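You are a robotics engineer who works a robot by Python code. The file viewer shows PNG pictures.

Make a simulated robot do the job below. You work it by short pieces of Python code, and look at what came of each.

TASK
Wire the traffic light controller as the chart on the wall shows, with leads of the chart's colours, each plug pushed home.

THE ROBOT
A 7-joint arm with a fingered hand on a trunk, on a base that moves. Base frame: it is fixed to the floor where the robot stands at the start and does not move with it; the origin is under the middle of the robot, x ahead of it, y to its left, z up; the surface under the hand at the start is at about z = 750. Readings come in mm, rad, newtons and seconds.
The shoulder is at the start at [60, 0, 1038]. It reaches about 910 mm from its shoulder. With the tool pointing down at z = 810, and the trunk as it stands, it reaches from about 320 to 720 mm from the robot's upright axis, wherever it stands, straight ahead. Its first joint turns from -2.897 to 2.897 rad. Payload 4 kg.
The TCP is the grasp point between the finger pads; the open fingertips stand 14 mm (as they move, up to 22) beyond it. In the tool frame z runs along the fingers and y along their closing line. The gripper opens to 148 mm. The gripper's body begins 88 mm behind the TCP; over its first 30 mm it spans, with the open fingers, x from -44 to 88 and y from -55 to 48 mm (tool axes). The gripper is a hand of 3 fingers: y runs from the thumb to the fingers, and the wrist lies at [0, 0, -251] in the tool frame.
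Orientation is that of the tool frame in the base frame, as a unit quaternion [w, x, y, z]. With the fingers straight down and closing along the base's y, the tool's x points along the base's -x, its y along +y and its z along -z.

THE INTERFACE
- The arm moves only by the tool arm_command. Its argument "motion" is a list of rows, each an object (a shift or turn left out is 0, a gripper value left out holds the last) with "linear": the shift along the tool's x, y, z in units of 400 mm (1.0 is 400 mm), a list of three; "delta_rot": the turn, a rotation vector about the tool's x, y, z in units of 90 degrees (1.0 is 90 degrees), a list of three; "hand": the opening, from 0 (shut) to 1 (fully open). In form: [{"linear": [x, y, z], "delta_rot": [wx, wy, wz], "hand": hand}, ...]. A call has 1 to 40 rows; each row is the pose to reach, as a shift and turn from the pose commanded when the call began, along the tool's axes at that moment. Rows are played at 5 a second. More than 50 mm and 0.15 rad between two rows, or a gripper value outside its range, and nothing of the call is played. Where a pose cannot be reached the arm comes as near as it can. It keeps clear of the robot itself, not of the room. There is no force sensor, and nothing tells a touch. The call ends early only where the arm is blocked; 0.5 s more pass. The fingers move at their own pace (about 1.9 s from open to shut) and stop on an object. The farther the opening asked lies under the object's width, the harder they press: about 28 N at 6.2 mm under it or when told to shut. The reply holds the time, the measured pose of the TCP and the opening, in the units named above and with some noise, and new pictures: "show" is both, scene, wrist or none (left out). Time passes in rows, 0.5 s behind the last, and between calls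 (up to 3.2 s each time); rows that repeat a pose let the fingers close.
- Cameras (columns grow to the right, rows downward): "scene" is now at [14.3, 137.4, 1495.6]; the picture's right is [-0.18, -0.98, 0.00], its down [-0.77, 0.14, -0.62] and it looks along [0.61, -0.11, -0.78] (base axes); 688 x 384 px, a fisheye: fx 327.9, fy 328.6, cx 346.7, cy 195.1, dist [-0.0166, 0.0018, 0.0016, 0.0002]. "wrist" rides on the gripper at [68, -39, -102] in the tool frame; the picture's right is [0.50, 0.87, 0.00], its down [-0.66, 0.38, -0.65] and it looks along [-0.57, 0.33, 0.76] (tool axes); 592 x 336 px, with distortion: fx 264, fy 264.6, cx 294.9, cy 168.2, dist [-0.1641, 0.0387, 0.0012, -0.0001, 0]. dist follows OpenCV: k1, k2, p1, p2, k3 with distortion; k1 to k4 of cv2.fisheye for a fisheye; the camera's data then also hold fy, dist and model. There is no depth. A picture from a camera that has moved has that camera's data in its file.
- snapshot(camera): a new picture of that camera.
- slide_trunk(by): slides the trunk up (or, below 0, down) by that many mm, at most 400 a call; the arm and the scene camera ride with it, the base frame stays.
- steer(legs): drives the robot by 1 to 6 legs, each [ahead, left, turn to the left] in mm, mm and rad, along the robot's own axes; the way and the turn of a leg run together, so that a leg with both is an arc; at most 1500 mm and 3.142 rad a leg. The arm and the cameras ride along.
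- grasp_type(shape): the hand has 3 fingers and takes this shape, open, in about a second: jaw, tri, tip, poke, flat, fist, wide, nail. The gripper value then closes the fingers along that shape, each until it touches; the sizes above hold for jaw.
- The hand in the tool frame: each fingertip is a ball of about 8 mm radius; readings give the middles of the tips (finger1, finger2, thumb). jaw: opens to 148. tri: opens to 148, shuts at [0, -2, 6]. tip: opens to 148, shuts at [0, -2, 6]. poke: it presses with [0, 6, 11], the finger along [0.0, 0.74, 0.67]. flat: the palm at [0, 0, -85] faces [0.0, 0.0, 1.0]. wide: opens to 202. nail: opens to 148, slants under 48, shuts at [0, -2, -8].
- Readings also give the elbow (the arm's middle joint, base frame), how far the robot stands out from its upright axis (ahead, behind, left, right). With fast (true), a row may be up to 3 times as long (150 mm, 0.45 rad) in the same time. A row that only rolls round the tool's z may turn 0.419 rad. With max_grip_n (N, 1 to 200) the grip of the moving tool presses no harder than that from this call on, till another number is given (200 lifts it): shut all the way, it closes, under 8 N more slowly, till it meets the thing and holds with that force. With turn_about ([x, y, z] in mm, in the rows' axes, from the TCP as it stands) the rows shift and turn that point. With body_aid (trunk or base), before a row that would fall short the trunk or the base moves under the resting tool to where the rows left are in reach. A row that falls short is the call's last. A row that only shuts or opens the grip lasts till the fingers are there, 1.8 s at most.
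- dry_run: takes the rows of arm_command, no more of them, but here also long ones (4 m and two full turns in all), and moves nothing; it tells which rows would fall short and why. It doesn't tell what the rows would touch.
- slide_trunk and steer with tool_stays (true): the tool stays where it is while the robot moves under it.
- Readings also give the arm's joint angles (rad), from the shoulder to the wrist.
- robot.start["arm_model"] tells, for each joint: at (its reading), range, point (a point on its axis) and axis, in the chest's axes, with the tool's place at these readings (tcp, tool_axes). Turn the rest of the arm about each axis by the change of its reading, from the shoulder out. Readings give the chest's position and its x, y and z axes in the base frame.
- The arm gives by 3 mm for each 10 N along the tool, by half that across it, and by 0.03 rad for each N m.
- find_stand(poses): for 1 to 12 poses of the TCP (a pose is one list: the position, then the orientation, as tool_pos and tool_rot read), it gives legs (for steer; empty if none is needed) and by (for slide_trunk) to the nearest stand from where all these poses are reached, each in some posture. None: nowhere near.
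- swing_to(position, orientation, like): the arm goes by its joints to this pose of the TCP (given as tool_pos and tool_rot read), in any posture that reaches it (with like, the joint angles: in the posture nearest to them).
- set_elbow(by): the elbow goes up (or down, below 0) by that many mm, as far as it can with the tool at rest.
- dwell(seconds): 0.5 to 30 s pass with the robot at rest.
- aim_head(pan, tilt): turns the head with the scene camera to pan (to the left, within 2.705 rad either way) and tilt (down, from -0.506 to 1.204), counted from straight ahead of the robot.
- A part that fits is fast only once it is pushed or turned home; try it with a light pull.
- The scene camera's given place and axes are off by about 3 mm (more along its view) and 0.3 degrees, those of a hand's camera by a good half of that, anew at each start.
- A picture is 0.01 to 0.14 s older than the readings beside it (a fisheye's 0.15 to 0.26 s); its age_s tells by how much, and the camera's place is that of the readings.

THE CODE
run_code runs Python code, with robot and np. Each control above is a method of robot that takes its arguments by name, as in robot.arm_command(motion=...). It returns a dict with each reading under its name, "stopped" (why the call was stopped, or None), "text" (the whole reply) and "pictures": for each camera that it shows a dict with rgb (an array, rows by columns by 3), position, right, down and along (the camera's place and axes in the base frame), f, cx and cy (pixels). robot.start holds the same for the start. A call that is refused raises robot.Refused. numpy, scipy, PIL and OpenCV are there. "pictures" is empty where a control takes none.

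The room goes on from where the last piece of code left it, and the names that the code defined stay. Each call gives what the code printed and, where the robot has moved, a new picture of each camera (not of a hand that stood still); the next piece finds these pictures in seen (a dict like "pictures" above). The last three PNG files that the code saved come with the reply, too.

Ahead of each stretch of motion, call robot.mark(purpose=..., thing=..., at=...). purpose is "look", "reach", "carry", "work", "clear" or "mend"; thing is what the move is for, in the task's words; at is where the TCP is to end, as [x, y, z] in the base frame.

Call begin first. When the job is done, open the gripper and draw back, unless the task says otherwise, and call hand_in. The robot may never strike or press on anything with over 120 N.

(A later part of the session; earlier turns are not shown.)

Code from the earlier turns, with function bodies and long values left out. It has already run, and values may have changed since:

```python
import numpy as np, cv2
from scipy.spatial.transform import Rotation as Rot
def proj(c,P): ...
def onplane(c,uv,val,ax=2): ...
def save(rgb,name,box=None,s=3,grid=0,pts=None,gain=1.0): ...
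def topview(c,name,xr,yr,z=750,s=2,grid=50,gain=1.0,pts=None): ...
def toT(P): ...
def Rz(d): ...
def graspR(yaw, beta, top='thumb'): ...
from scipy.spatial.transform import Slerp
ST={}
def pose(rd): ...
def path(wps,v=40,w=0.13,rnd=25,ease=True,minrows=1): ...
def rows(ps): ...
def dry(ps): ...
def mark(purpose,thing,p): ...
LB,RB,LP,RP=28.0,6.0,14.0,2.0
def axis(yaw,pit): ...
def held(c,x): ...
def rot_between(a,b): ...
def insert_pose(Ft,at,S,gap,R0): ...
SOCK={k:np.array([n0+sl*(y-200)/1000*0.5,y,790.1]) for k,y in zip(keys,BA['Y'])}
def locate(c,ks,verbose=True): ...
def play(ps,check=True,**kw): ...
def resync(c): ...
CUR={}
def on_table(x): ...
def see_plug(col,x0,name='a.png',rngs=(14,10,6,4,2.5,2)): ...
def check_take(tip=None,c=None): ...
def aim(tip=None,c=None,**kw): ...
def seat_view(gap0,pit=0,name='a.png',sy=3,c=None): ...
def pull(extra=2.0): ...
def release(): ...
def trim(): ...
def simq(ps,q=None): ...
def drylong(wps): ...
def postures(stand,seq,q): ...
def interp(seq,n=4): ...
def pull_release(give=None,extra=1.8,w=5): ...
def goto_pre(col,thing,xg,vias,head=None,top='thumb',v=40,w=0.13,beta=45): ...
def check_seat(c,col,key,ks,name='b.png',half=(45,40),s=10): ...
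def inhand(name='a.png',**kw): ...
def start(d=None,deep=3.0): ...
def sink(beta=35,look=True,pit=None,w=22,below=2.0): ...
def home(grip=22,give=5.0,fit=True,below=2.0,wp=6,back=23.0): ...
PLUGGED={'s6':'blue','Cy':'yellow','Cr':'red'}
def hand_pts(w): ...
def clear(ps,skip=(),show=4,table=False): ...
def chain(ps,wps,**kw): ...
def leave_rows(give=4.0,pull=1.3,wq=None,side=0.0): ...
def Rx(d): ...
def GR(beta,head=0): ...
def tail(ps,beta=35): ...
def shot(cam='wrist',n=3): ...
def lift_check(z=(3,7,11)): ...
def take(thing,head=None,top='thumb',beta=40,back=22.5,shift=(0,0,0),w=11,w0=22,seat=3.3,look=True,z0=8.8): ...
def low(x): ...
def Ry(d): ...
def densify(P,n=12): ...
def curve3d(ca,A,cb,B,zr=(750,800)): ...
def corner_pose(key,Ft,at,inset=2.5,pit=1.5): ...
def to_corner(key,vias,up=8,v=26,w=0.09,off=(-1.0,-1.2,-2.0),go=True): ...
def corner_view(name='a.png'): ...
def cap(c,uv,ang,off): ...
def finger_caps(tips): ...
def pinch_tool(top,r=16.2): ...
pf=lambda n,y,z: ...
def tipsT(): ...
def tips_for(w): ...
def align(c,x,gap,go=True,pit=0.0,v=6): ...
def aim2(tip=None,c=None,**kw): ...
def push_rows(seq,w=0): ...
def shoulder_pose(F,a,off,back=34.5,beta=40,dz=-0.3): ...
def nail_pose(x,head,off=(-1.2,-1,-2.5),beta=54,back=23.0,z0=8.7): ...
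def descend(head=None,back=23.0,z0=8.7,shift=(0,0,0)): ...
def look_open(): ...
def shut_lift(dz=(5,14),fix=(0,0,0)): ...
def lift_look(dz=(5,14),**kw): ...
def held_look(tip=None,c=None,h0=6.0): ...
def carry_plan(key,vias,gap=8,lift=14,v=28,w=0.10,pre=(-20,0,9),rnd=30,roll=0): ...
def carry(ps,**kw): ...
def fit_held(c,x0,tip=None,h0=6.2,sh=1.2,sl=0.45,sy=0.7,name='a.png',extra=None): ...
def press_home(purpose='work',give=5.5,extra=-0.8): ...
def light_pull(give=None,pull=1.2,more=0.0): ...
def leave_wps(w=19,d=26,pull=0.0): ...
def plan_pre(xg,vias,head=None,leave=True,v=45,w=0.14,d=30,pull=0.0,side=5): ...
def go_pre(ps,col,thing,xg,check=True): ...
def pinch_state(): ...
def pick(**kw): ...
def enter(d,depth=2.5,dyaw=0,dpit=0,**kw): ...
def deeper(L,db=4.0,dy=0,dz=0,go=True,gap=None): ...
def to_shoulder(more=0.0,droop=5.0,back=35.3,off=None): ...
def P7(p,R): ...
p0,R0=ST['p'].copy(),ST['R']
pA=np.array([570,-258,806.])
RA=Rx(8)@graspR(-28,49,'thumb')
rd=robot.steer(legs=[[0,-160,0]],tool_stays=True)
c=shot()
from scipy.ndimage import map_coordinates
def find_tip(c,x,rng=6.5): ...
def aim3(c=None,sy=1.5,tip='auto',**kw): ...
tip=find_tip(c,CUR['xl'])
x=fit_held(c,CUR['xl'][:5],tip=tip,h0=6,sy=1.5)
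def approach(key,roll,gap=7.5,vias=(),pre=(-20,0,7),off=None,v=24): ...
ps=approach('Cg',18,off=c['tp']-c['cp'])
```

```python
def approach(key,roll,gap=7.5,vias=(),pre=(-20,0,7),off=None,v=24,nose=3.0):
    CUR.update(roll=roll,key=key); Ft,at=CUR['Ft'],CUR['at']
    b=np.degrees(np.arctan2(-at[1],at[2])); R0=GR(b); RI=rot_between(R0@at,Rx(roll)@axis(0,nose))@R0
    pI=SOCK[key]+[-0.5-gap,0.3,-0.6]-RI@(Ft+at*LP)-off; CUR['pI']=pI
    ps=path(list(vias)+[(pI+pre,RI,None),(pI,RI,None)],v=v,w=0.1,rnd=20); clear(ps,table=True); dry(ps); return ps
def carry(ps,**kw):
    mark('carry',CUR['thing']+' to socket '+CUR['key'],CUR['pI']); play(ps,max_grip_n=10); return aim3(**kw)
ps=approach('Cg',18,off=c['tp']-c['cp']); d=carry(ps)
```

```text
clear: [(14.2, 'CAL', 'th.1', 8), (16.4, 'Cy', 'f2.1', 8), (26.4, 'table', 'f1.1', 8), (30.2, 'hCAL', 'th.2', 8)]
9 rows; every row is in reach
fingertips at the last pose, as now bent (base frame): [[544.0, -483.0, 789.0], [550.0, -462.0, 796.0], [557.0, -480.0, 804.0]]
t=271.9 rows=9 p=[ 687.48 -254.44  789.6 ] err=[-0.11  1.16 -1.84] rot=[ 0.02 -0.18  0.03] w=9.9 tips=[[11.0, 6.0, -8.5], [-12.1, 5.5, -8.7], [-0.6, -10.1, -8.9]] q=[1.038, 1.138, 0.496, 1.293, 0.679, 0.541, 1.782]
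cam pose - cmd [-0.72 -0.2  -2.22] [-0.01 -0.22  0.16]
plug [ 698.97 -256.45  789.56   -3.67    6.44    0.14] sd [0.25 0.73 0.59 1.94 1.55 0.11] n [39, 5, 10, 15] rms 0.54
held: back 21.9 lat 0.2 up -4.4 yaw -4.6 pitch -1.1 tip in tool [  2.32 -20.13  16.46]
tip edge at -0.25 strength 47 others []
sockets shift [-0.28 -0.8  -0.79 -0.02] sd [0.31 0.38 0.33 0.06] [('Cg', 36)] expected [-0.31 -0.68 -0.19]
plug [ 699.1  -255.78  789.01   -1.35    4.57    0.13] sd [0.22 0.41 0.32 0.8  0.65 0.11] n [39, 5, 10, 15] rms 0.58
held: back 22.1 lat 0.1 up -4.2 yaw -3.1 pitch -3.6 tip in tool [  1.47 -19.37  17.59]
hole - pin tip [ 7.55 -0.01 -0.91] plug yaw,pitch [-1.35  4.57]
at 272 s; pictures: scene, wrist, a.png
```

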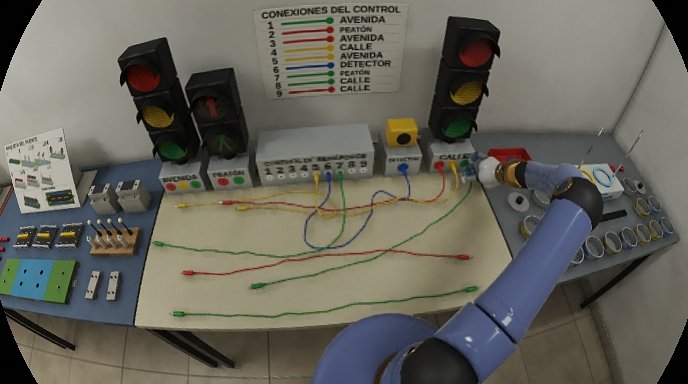

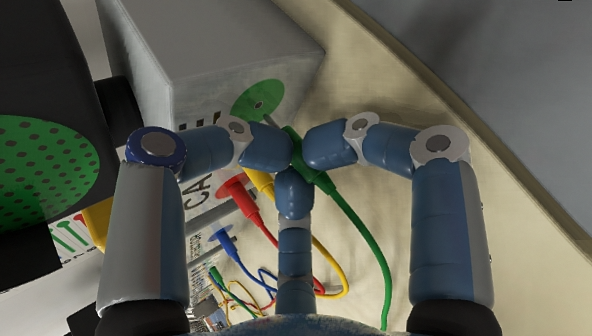

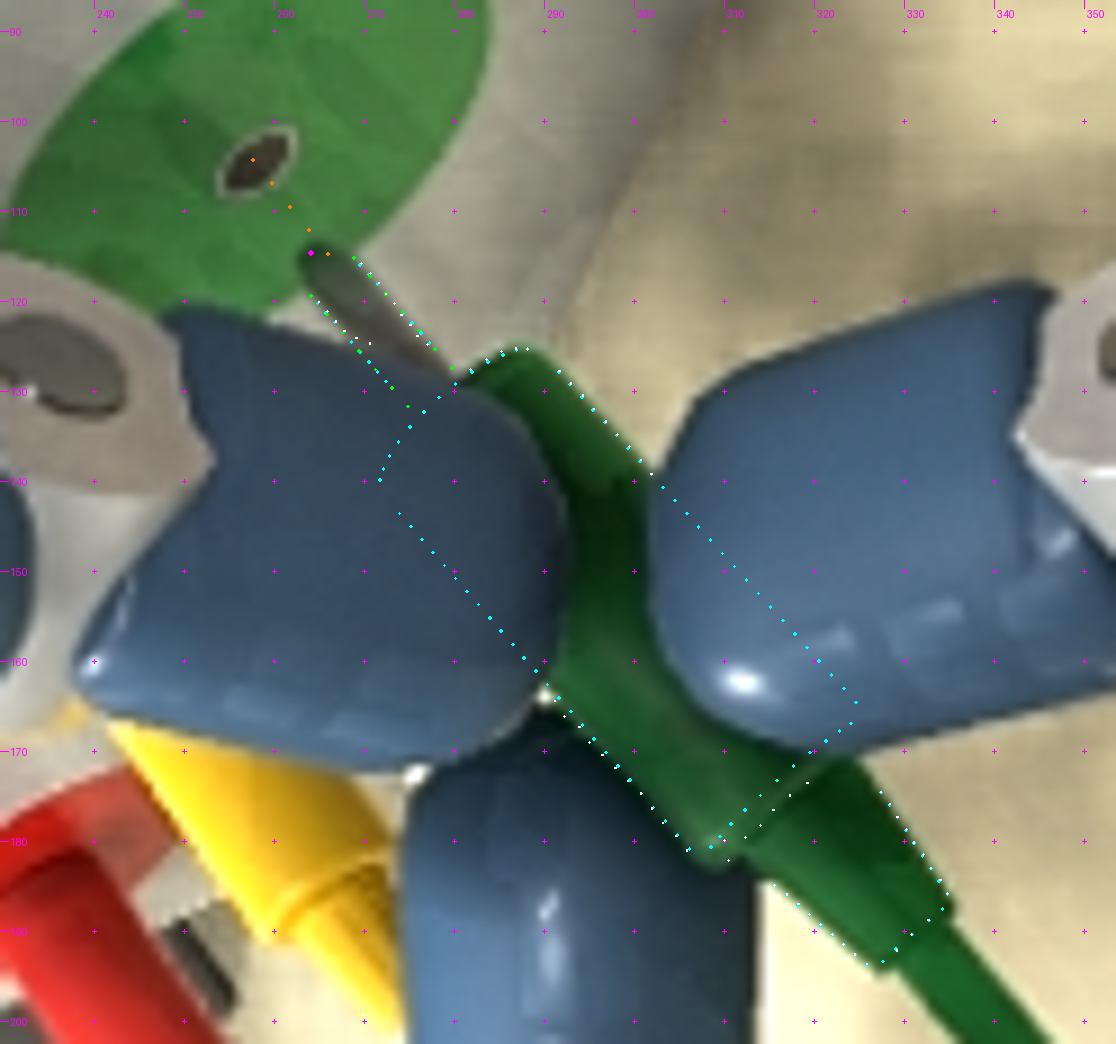

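```python
d=enter(np.array([7.55,0.3,-1.1]),depth=2.3,dyaw=1,sy=2)
```

```text
clear: [(5.0, 'CAL', 'th.1', 0), (10.1, 'Cy', 'f2.1', 0)]
t=273.2 rows=4 p=[ 696.41 -254.69  789.3 ] err=[-1.03  1.07 -1.04] rot=[-0.06 -0.1   0.02] w=9.1 tips=[[11.0, 6.0, -8.5], [-12.1, 5.5, -8.7], [0.1, -10.2, -9.3]] q=[1.011, 1.157, 0.475, 1.236, 0.667, 0.578, 1.805]
cam pose - cmd [-1.75  1.39 -1.49] [ 0.11 -0.12  0.09]
sockets shift [-0.25  0.62 -0.76 -0.02] sd [0.31 0.43 0.41 0.06] [('Cg', 30)] expected [-0.36  0.16 -0.23]
plug [ 707.89 -253.89  788.43   -0.28    5.35    0.15] sd [0.22 0.6  0.49 1.53 1.25 0.11] n [39, 5, 10, 17] rms 0.55
held: back 22.0 lat 0.1 up -4.7 yaw -2.6 pitch -2.8 tip in tool [  1.17 -19.31  17.62]
hole - pin tip [-1.19 -0.74 -0.5 ] plug yaw,pitch [-0.28  5.35]
at 273 s; pictures: scene, wrist, a.png
```

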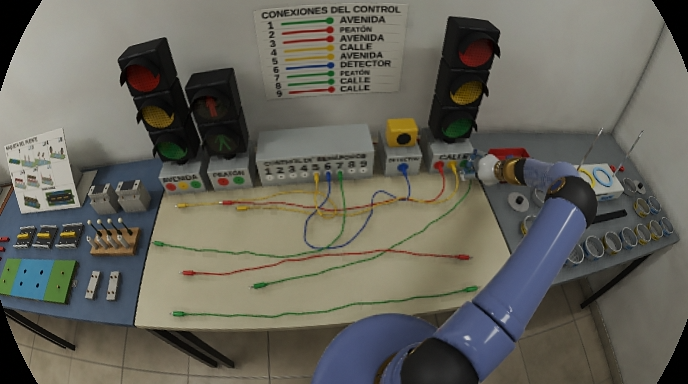

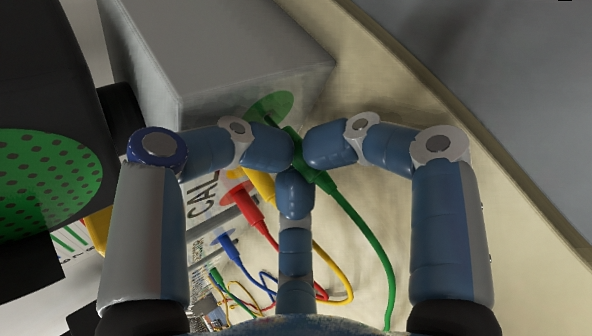

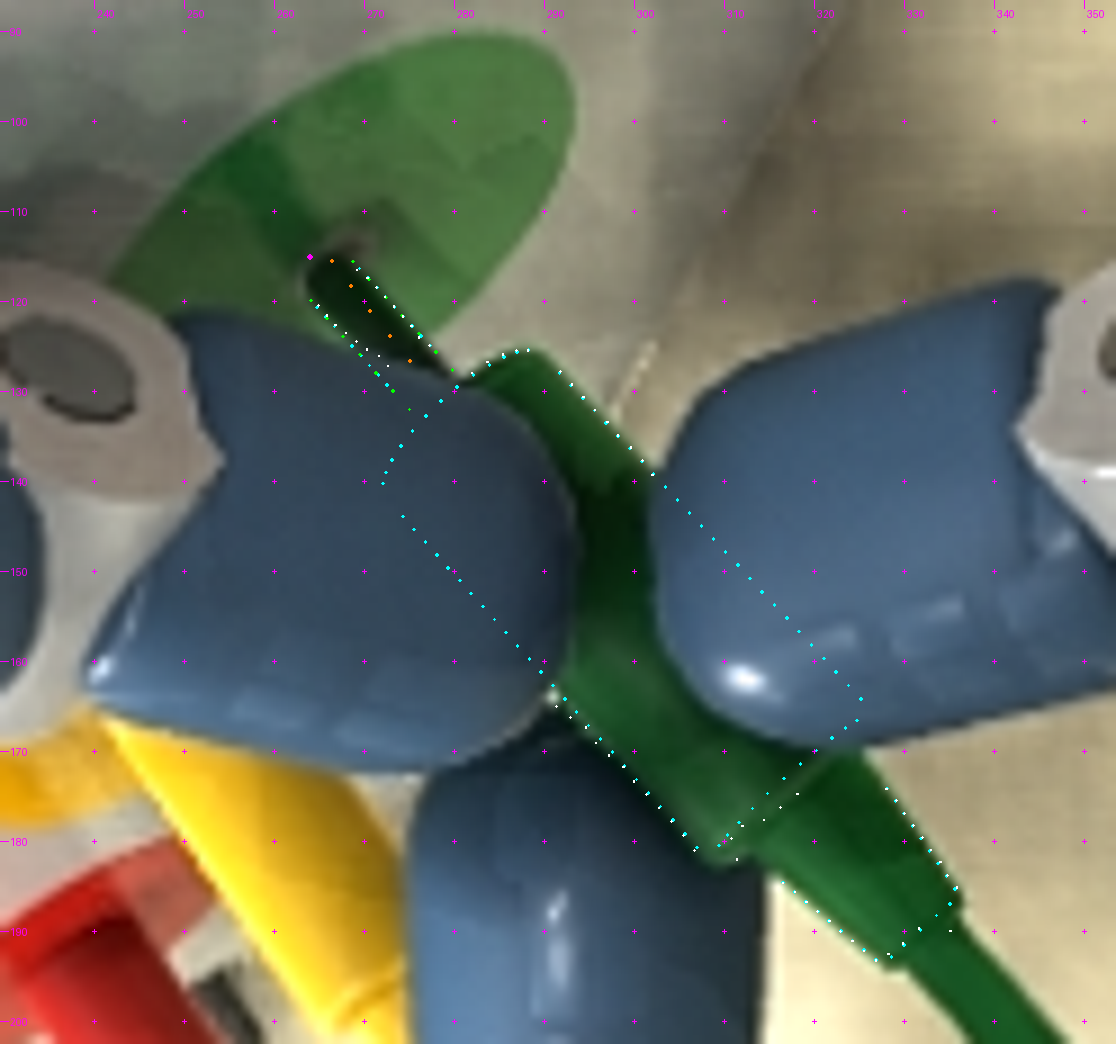

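```python
c=CUR['ca']; S=CUR['Sc']+(c['tp']-c['cp']); print(S)
save(c['rgb'],'z.png',box=(250,100,290,135),s=24,grid=5,gain=2.4)
for dn in (2.0,1.65,1.0,0.3): print(dn,onplane(c,(266.9,118.4),S[0]-dn,0)-S)
```

```text
[ 720.64 -254.7   789.24]
2.0 [[-2.   -0.37  1.13]]
1.65 [[-1.65  0.19  0.71]]
1.0 [[-1.    1.23 -0.07]]
0.3 [[-0.3   2.35 -0.91]]
at 273 s; pictures: z.png
```

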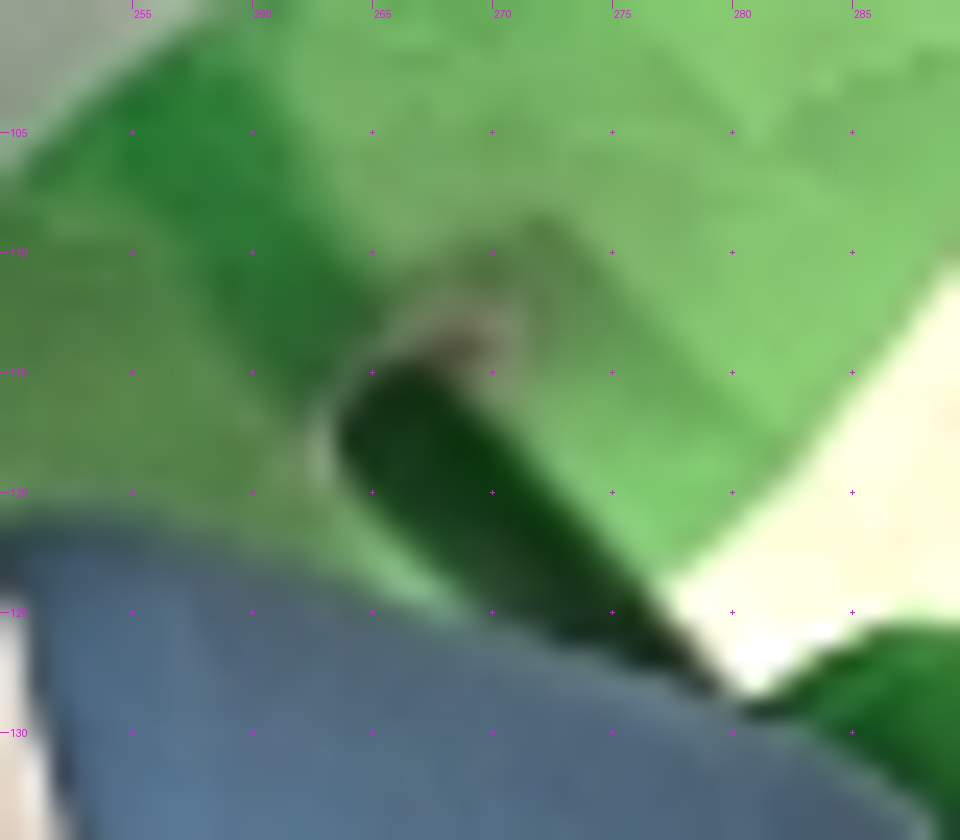

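```python
def deeper(L,db=4.0,dy=0,dz=0,lift=0.8,go=True,gap=None):
    p0,R0=ST['p'].copy(),ST['R']; Gr=Rx(CUR['roll']); Ft,at=CUR['Ft'],CUR['at']; T=Ft-at*((Ft-[0,5.5,-8])@at); Q=p0+R0@T; ps=[]
    for f,g in ((0.33,0),(0.67,0.5),(1.0,1.0)):
        R=Rot.from_rotvec(-np.radians(db*g)*Gr[:,1]).as_matrix()@R0
        ps.append((Q+[L*f,dy,dz+lift*g]-R@T,R,0))
    clear([(q+CUR['ca']['tp']-CUR['ca']['cp'],r,w) for q,r,w in ps[-1:]],show=3)
    if not go: return
    mark('work',CUR['thing']+' into socket '+CUR['key'],ps[-1][0]); play(ps); return seat_view(LP-L+CUR['d'][0] if gap is None else gap,2,sy=3)
x=deeper(7.3,9,-0.7,-0.45)
```

```text
clear: [(4.4, 'CAL', 'th.1', 0), (5.7, 'Cy', 'f2.1', 0), (25.5, 'hCAL', 'th.2', 0)]
t=274.3 rows=3 p=[ 701.33 -256.5   791.  ] err=[-2.99  0.4  -1.04] rot=[-0.16  0.35  0.08] w=9.8 tips=[[11.8, 6.1, -9.1], [-12.1, 5.5, -8.7], [-0.3, -7.9, -11.8]] q=[1.145, 1.23, 0.668, 1.325, 0.756, 0.424, 1.569]
cam pose - cmd [-3.36  0.55 -1.87] [-0.19  0.24  0.21]
sockets shift [-1.11  0.38 -1.3  -0.  ] sd [0.4  0.46 0.43 0.06] [('Cg', 28)] expected [-0.19  0.08 -0.42]
plug [ 713.3  -254.9   788.18   -1.28    4.9     0.19] sd [0.44 0.48 0.35 1.55 1.22 0.13] n [34, 6, 12, 8] rms 0.56
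pin depth 7.5 yaw -1.3 pitch 4.9
  tip behind front 22.1 offset [ -0.39 -14.11   0.87] dist 14.1
  tip behind front 23.0 offset [-0.51  8.65  8.15] dist 11.9
  tip behind front 15.5 offset [-1.51 -5.73 16.16] dist 17.2
at 274 s; pictures: scene, wrist, a.png
```

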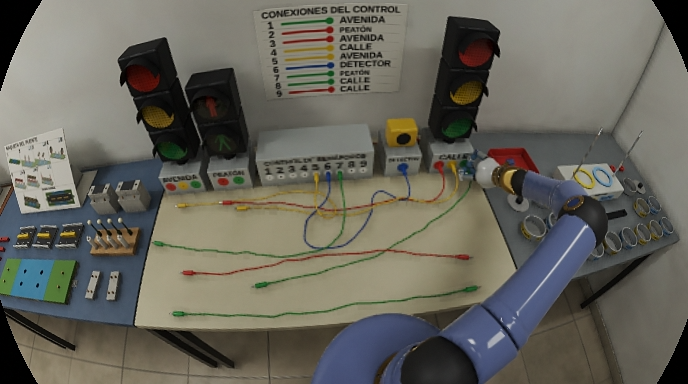

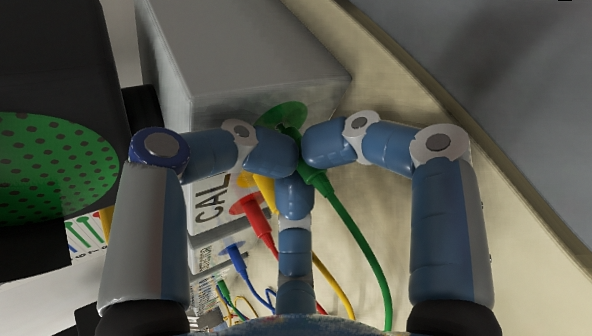

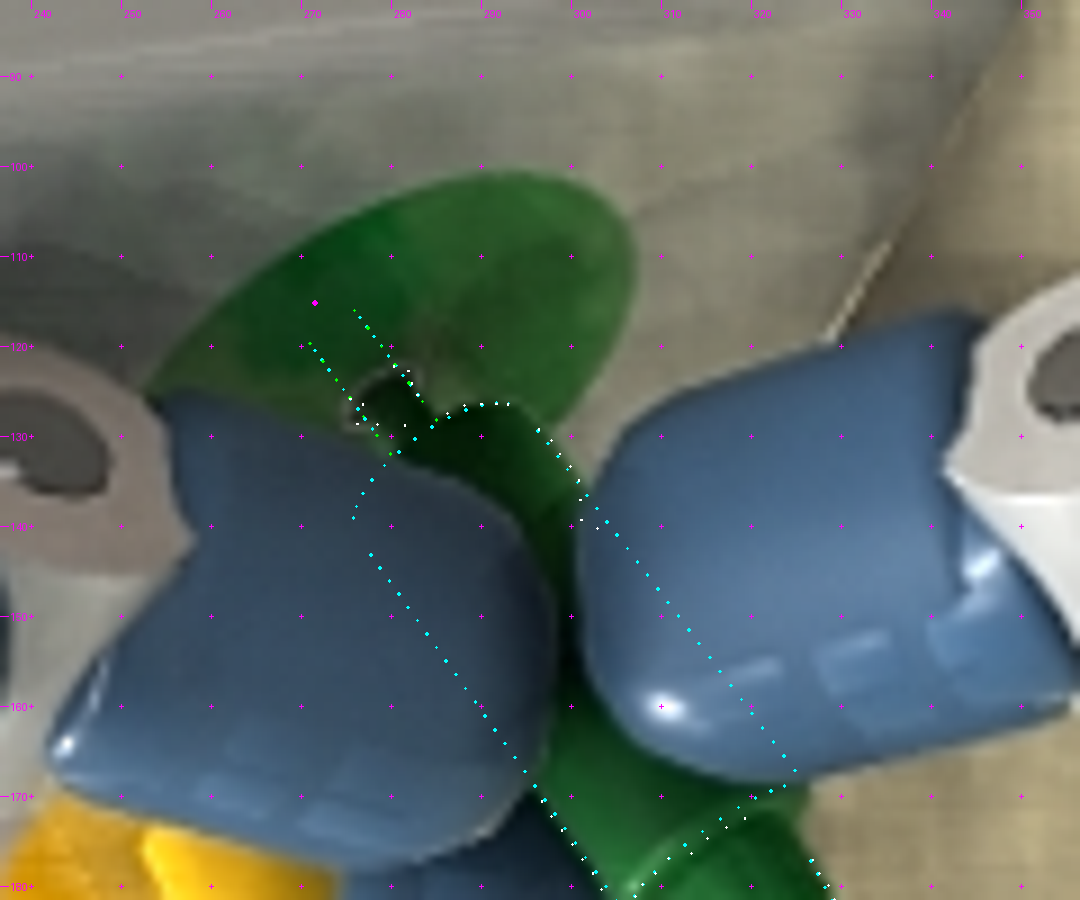

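```python
def to_shoulder(droop=5.0,back=35.5,off=None):
    c,x,S=CUR['cs'],CUR['xs'],CUR['S']; p0,R0=ST['p'].copy(),ST['R']; o=c['tp']-c['cp']; up=Rx(CUR['roll'])[:,2]
    off=np.array([(CUR['ca']['tp']-CUR['ca']['cp'])[0]*0.7-0.2,o[1],o[2]]) if off is None else off
    gap=S[0]-x[0]; a=axis(x[3]*0.5,droop); F=S-a*gap
    pS,RS=shoulder_pose(F,a,off,back=back)
    Rm=Slerp([0,1],Rot.from_matrix([R0,RS]))(0.6).as_matrix(); D=pS-p0; b=2.0+max(0,off[0]-o[0])
    ps=[(p0+[-b,0,0]+up*0.3,R0,13),(p0+[D[0]*0.8,0,0]+D*[0,0.3,0.3],Rm,17),(pS,RS,17)]
    clear([(q+off,r,w) for q,r,w in ps],show=3,skip=(CUR['key'],))
    mark('work',CUR['thing']+' home in socket '+CUR['key'],pS); play(ps); x=seat_view(gap,droop,sy=3,name='b.png')
    c=CUR['cs']; a=axis(x[3],x[4]); M=c['tp']+c['tR']@np.array([0,8.2,-8.2]); s=(x[:3]-M)@a; d=M-(x[:3]-a*s)
    ok=32.5<s<38.5 and np.linalg.norm(d)<3 and CUR['S'][0]-x[0]<9.5 and abs(x[3])<6 and -2<x[4]<10; print('shoulder ok',ok,round(s,1),d); return ok
def home(**kw):
    if not to_shoulder(): return
    x=press_home(extra=0.0)
    if CUR['S'][0]-x[0]<0.7: light_pull(give=-CUR['give']-1.2,pull=1.8)
    else: print('NOT HOME')
home()
```

```text
clear: [(3.4, 'CAL', 'th.1', 0), (7.8, 'Cy', 'f2.1', 0), (26.4, 'hCAL', 'th.1', 0)]
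t=275.5 rows=3 p=[ 689.39 -254.7   784.6 ] err=[-0.79  0.35 -2.1 ] rot=[-0.01 -0.26 -0.16] w=17.2 tips=[[14.2, 6.9, -9.3], [-13.9, 7.8, -8.7], [0.0, -13.7, -11.4]] q=[1.145, 1.183, 0.639, 1.396, 0.78, 0.375, 1.618]
cam pose - cmd [-1.08  0.78 -0.83] [ 0.09 -0.26 -0.01]
sockets shift [ 0.01  0.32  0.09 -0.02] sd [0.45 0.42 0.37 0.06] [('Cg', 29)] expected [-0.15  0.22  0.64]
plug [ 713.49 -255.03  789.62   -0.42    2.93    0.03] sd [0.59 0.53 0.38 1.53 1.15 0.13] n [44, 9, 13, 11] rms 0.59
pin depth 6.58 yaw -0.4 pitch 2.9
  tip behind front 36.2 offset [  0.2  -13.21  -5.7 ] dist 14.4
  tip behind front 36.1 offset [-0.   13.84  1.99] dist 14.0
  tip behind front 23.7 offset [-0.77 -4.94 14.4 ] dist 15.2
shoulder ok False 36.1 [ 0.16  0.82 -2.92]
at 276 s; pictures: scene, wrist, b.png
```

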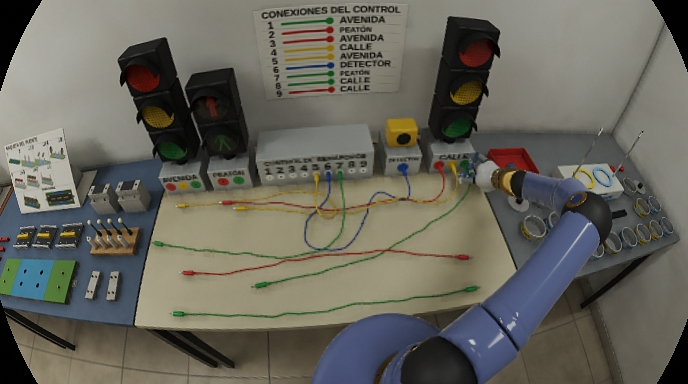

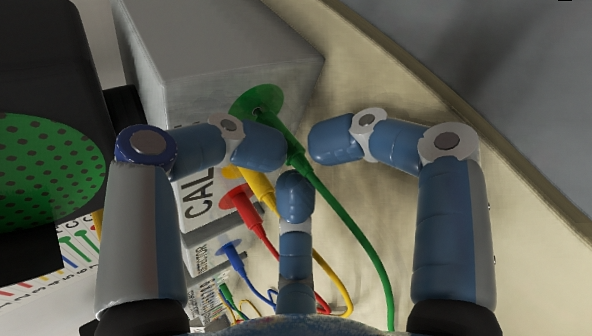

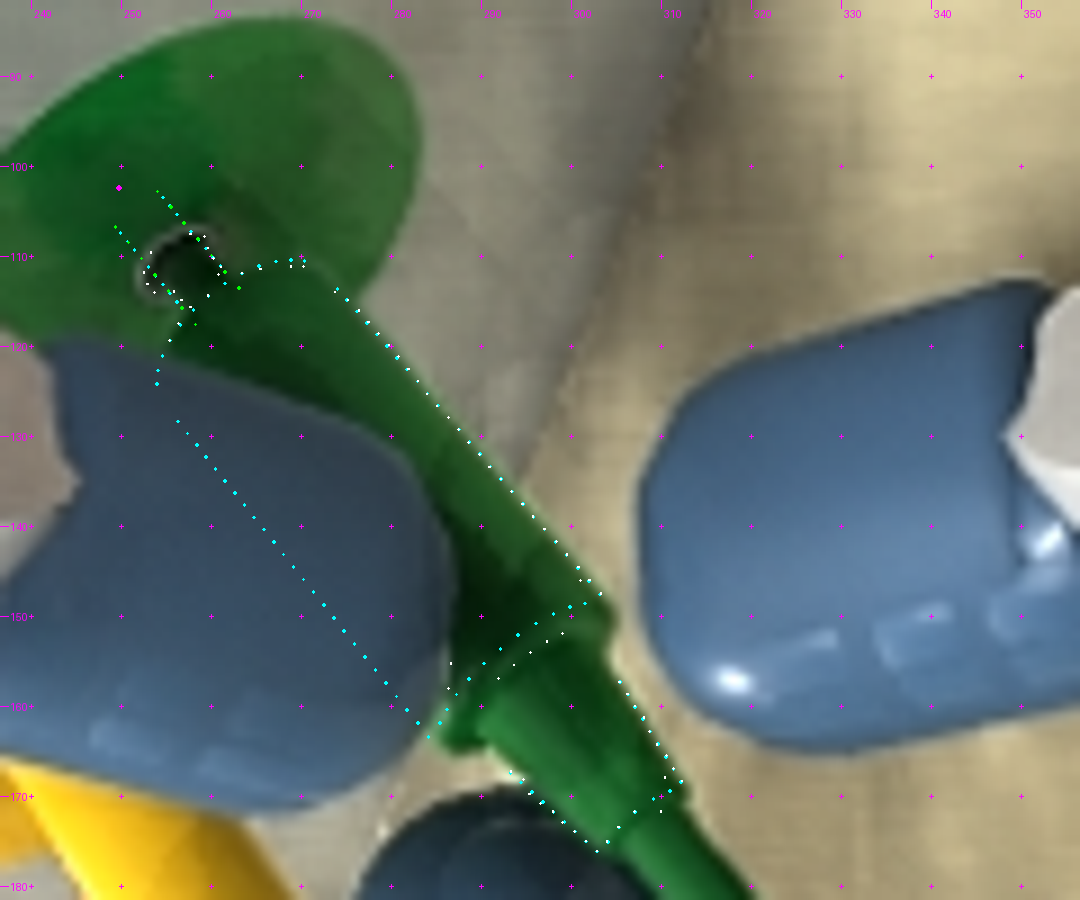

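```python
x=press_home(extra=0.0)
if CUR['S'][0]-x[0]<0.7: light_pull(give=-CUR['give']-1.2,pull=1.8)
```

```text
back 36.1 off [ 0.16  0.82 -2.92] gap 7.4 push [16.52  0.08  0.66]
t=278.0 rows=8 p=[ 698.07 -256.31  790.5 ] err=[-8.46 -0.69  0.69] rot=[ 0.07  0.11 -0.03] w=7.9 tips=[[9.4, 6.0, -9.3], [-11.1, 5.9, -8.1], [-0.2, -4.5, -14.0]] q=[1.1, 1.176, 0.602, 1.349, 0.775, 0.405, 1.665]
cam pose - cmd [-9.76 -1.23  0.81] [0.06 0.18 0.04]
sockets shift [-0.42 -0.81  0.11 -0.  ] sd [0.42 0.44 0.42 0.06] [('Cg', 29)] expected [-0.65 -0.27  0.06]
plug [ 720.43 -256.07  790.34    0.3     0.64    0.13] sd [0.43 0.46 0.36 1.29 1.06 0.17] n [28, 10, 1, 0] rms 0.59
pin depth 13.97 yaw 0.3 pitch 0.6
  tip behind front 34.7 offset [ 0.06 -9.98 -0.9 ] dist 10.0
  tip behind front 33.5 offset [-0.1   9.72  4.78] dist 10.8
  tip behind front 31.3 offset [-0.12 -4.3  12.55] dist 13.3
give -9.1
t=278.8 rows=2 p=[ 694.5  -254.43  789.6 ] err=[-2.32  1.64 -1.56] rot=[ 0.02 -0.12 -0.08] w=6.7 tips=[[9.5, 4.5, -9.6], [-10.7, 4.4, -8.2], [0.5, -5.4, -12.9]] q=[1.117, 1.173, 0.614, 1.37, 0.78, 0.396, 1.648]
cam pose - cmd [-0.74  0.12 -1.06] [ 0.07 -0.01  0.08]
sockets shift [ 0.56 -0.54 -0.25 -0.01] sd [0.41 0.42 0.39 0.06] [('Cg', 28)] expected [ 0.79 -0.76  0.25]
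plug [ 721.43 -255.86  790.02   -0.16    0.77    0.13] sd [0.45 0.47 0.37 1.42 1.22 0.16] n [29, 9, 1, 0] rms 0.63
pin depth 13.99 yaw -0.2 pitch 0.8
  tip behind front 35.5 offset [ -0.03 -10.08   0.2 ] dist 10.1
  tip behind front 34.4 offset [-0.05  9.39  5.67] dist 11.0
  tip behind front 31.6 offset [-0.18 -4.51 12.17] dist 13.0
at 279 s; pictures: scene, wrist, a.png
```

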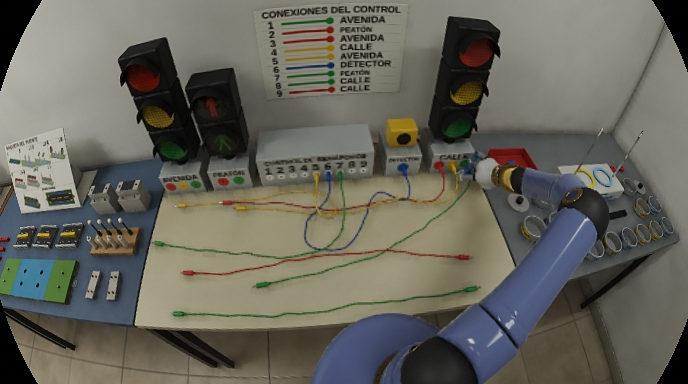

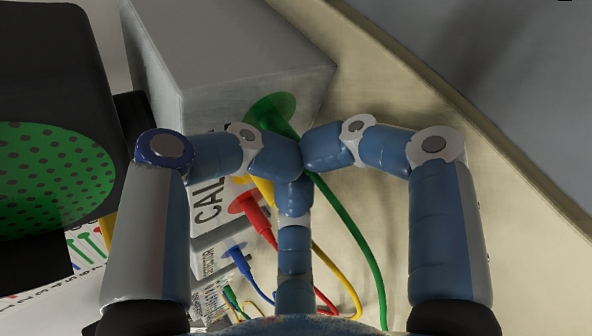

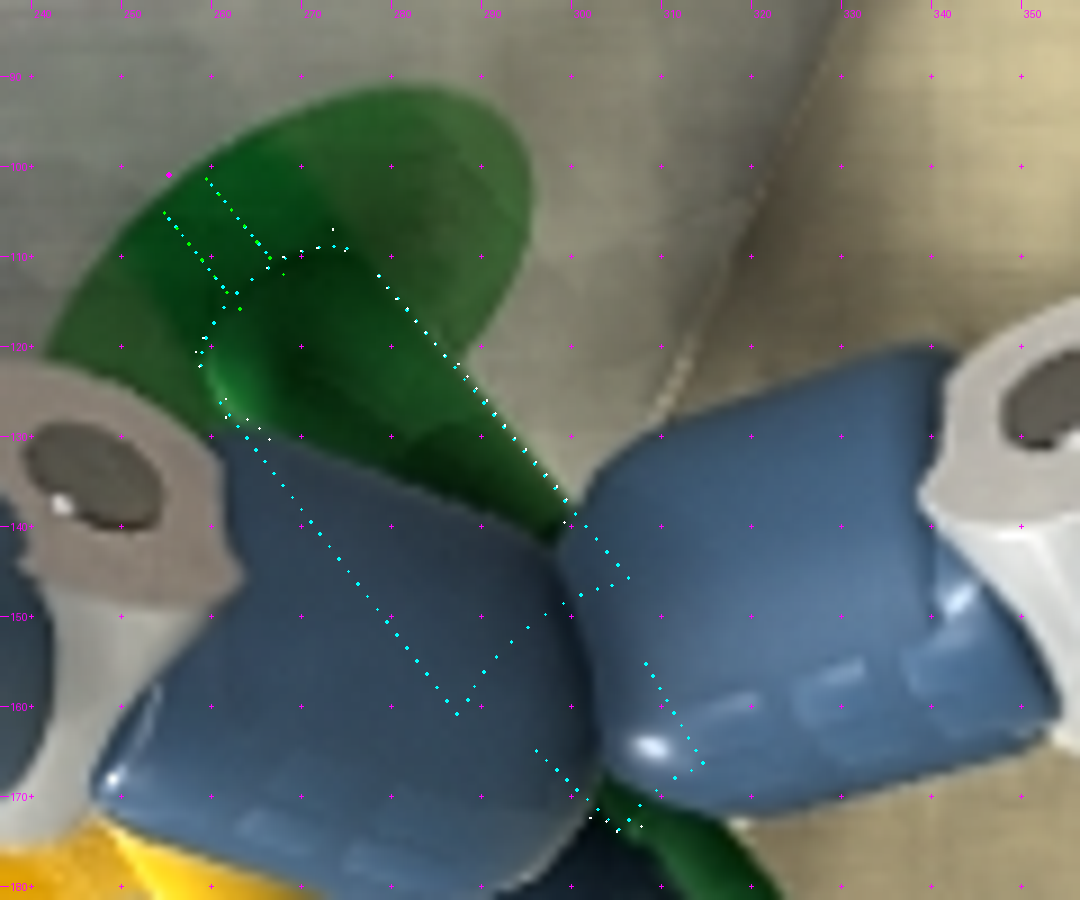

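```python
cs=shot('scene'); topview(cs,'t.png',(280,760),(-320,760),z=755,s=1.4); topview(cs,'t2.png',(290,560),(200,700),z=756,s=2.6,grid=20)
```

```text
at 279 s; pictures: t.png, t2.png
```

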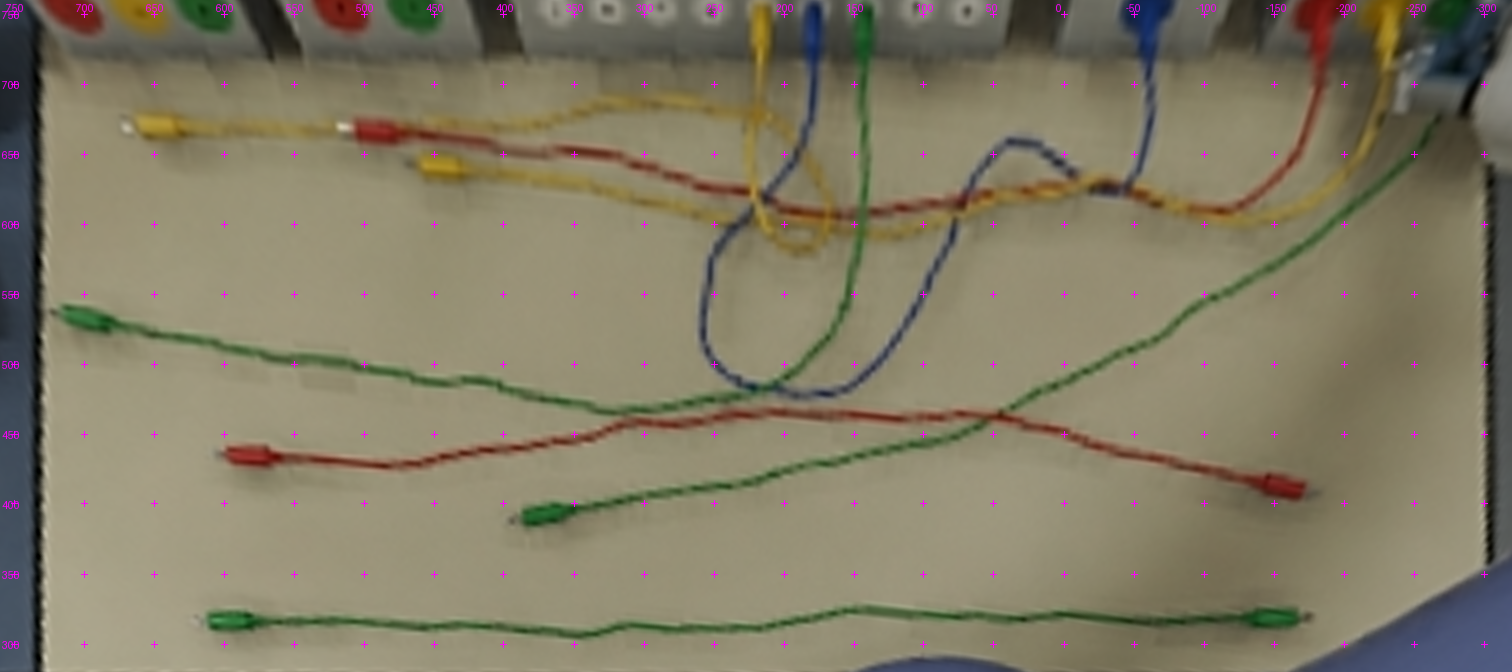

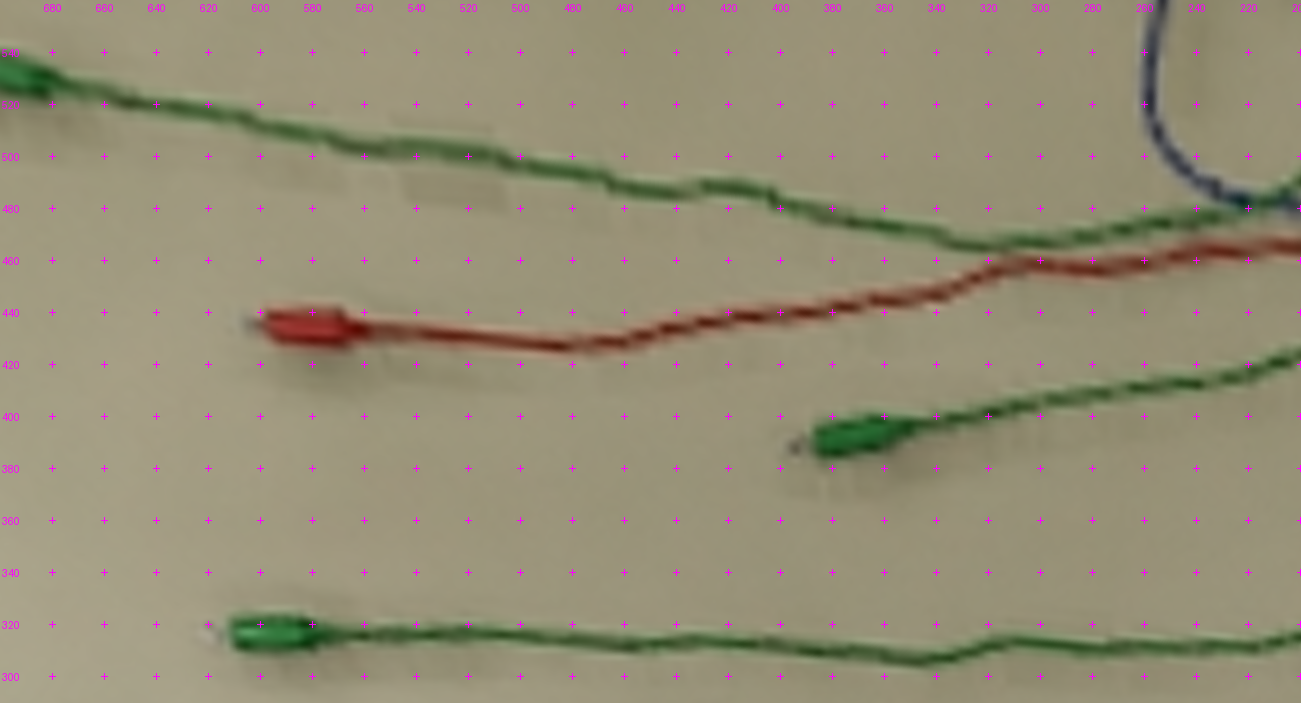

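```python
cw=shot()
CAMP=cw['tR'].T@(cw['position']-cw['tp']); CAMR={k:cw['tR'].T@cw[k] for k in ('right','down','along')}
def virt(p,R):
    c=dict(cw); c['position']=p+R@CAMP
    for k in CAMR: c[k]=R@CAMR[k]
    c['tp'],c['tR']=p,R; return c
for p,h,r,b in [((480,60,815),95,35,50),((480,60,815),110,40,50),((480,60,815),125,40,45),((500,0,815),100,45,50),((450,150,815),130,45,50)]:
    R=Rz(h)@Rx(r)@graspR(0,b,'thumb'); v=virt(np.array(p,float),R)
    print(p,h,r,b,'cam',v['position'],np.round(proj(v,np.array([[258,61,870],[258,61,750],[100,230,750],[100,-110,750],[283,61,750.]]))).tolist())
    r_=robot.dry_run(motion=rows([(np.array(p,float),R,22)])); print('   ',r_['text'].split('\n')[0])
```

```text
cam pose - cmd [-0.74  0.12 -1.06] [ 0.07 -0.01  0.08]
(480, 60, 815) 95 35 50 cam [598.55  33.99 861.81] [[235.0, 246.0], [306.0, 187.0], [236.0, 145.0], [350.0, 277.0], [309.0, 182.0]]
    every row is in reach
(480, 60, 815) 110 40 50 cam [604.66  66.8  851.54] [[218.0, 201.0], [289.0, 144.0], [216.0, 89.0], [323.0, 224.0], [294.0, 141.0]]
    every row is in reach
(480, 60, 815) 125 40 45 cam [601.94  90.16 848.81] [[199.0, 167.0], [276.0, 116.0], [203.0, 44.0], [298.0, 193.0], [281.0, 114.0]]
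    every row is in reach
(500, 0, 815) 100 45 50 cam [626.64 -14.47 840.99] [[223.0, 182.0], [288.0, 128.0], [232.0, 93.0], [340.0, 215.0], [289.0, 123.0]]
    every row is in reach
(450, 150, 815) 130 45 50 cam [566.91 200.78 840.99] [[240.0, 205.0], [310.0, 144.0], [214.0, 52.0], [317.0, 194.0], [319.0, 148.0]]
    every row is in reach
at 279 s; pictures: scene, wrist
```

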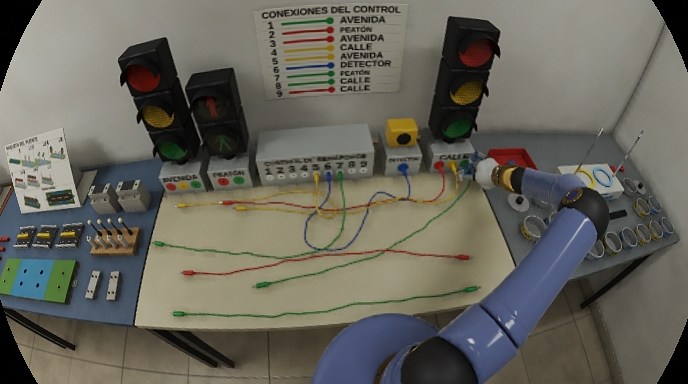

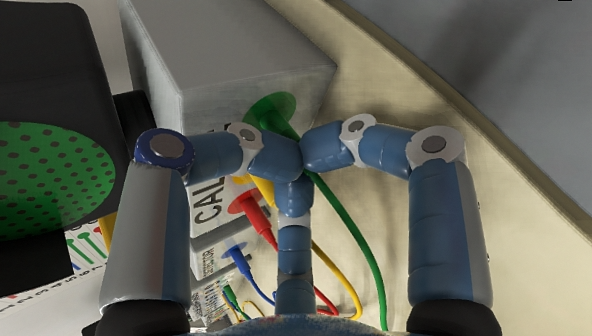

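```python
pts=np.array([[258,61,870],[258,61,760],[230,61,720],[150,61,660],[100,230,750],[100,-110,750],[100,61,620.]])
for p,h,r,b in [((400,120,830),95,15,54),((400,150,830),100,22,54),((380,200,830),110,22,54),((370,260,830),115,20,54),((390,370,790),101,0,54),((370,100,850),90,10,54)]:
    R=Rz(h)@Rx(r)@graspR(0,b,'thumb'); v=virt(np.array(p,float),R)
    print(p,h,r,b,'cam',v['position'],np.round(proj(v,pts)).tolist())
    r_=robot.dry_run(motion=rows([(np.array(p,float),R,22)])); print('   ',r_['text'].split('\n')[0])
```

```text
(400, 120, 830) 95 15 54 cam [495.58  99.41 915.8 ] [[242.0, 318.0], [318.0, 237.0], [325.0, 223.0], [321.0, 218.0], [205.0, 181.0], [346.0, 341.0], [320.0, 214.0]]
    every row is in reach
(400, 150, 830) 100 22 54 cam [506.62 139.51 903.78] [[268.0, 317.0], [339.0, 237.0], [345.0, 219.0], [338.0, 206.0], [224.0, 167.0], [356.0, 322.0], [337.0, 200.0]]
    every row is in reach
(380, 200, 830) 110 22 54 cam [486.83 208.18 903.78] [[286.0, 337.0], [353.0, 255.0], [355.0, 232.0], [341.0, 210.0], [228.0, 161.0], [345.0, 319.0], [336.0, 199.0]]
    every row is in reach
(370, 260, 830) 115 20 54 cam [473.31 276.35 907.33] [[308.0, 373.0], [366.0, 290.0], [365.0, 264.0], [347.0, 234.0], [239.0, 183.0], [342.0, 334.0], [339.0, 220.0]]
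    every row is in reach
(390, 370, 790) 101 0 54 cam [462.29 354.67 897.06] [[559.0, 1627.0], [416.0, 480.0], [397.0, 427.0], [360.0, 382.0], [237.0, 349.0], [390.0, 562.0], [346.0, 362.0]]
    every row is in reach
(370, 100, 850) 90 10 54 cam [455.59  71.15 943.62] [[255.0, 295.0], [330.0, 216.0], [335.0, 209.0], [327.0, 214.0], [206.0, 181.0], [362.0, 345.0], [325.0, 215.0]]
    every row is in reach
at 279 s; pictures: scene, wrist
```

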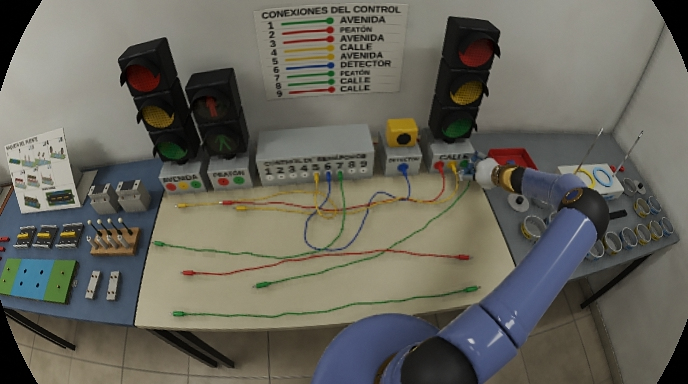

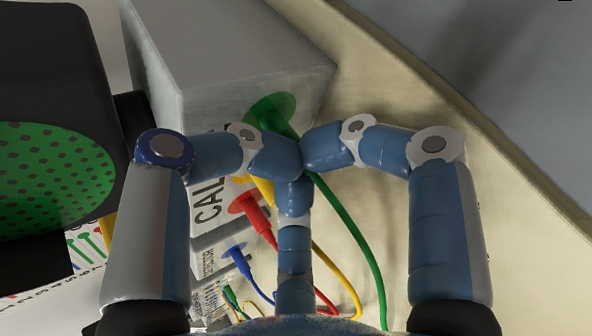

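```python
RL=Rz(100)@Rx(25)@graspR(0,54,'thumb'); pL=np.array([395,130,822.])
r1,wp=leave_wps(); r1=r1+[(0.5*(r1[-1][0]+wp[0]),wp[1],20)]
ps=r1+chain(r1,[(wp[0],wp[1],22),(np.array([630,-215,850.]),Rz(8)@Rx(19)@graspR(0,45,'thumb'),22),(np.array([490,-20,850.]),Rz(60)@Rx(22)@graspR(0,52,'thumb'),22),(pL,RL,22)],v=45,w=0.14,rnd=30)
clear(ps[4:],table=True); dry(ps); Q=simq(ps); print(Q.min(0),Q.max(0))
mark('clear',CUR['thing'],ps[3][0]); play(ps[:4]); PLUGGED['Cg']='green'
check_seat(shot(),'green','Cg',['Cg'])
mark('look','my trunk against the table edge, on the way to the green lead',pL); play(ps[4:])
cL=shot(); save(cL['rgb'],'w.png',s=2.4,gain=1.2)
```

```text
clear: [(39.2, 'CAL', 'th.0', 0), (42.0, 'hCAL', 'th.1', 0), (42.7, 'Cy', 'f2.0', 0), (48.8, 'table', 'f1.1', 15)]
20 rows; every row is in reach
fingertips at the last pose, as now bent (base frame): [[423.0, -24.0, 821.0], [405.0, -20.0, 828.0], [420.0, -17.0, 833.0]]
[0.56 0.71 0.41 1.36 0.22 0.41 1.29 0.  ] [1.11 1.16 0.6  2.01 0.86 1.05 1.64 0.  ]
t=280.1 rows=4 p=[ 683.55 -258.55  808.7 ] err=[-1.77  1.42 -1.49] rot=[ 0.03  0.13 -0.05] w=20.8 tips=[[15.7, 8.9, -8.1], [-15.5, 9.0, -8.0], [0.2, -17.7, -8.9]] q=[1.138, 1.114, 0.602, 1.408, 0.78, 0.426, 1.667]
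cam pose - cmd [-2.84  0.76 -1.92] [-0.03  0.25  0.08]
sockets shift [-0.73  0.02 -1.19 -0.03] sd [0.33 0.35 0.33 0.05] [('Cg', 42)] expected [-0.54 -0.33 -0.21]
plug [ 720.37 -255.27  788.93   -1.97    1.71    0.01] sd [0.41 0.26 0.24 0.92 0.83 0.08] n [55, 5, 11, 0] rms 0.47
Cg gap to the face -0.21
t=283.8 rows=16 p=[392.64 131.17 819.6 ] err=[-2.36  1.17 -2.4 ] rot=[-0.03 -0.05  0.32] w=21.2 tips=[[15.1, 9.9, -7.9], [-15.5, 9.0, -8.0], [0.0, -19.4, -8.3]] q=[0.712, 0.798, 0.679, 2.016, 0.061, 1.012, 1.436]
cam pose - cmd [-1.55  1.08 -2.38] [-0.05  0.06  0.22]
at 284 s; pictures: scene, wrist, b.png, w.png
```

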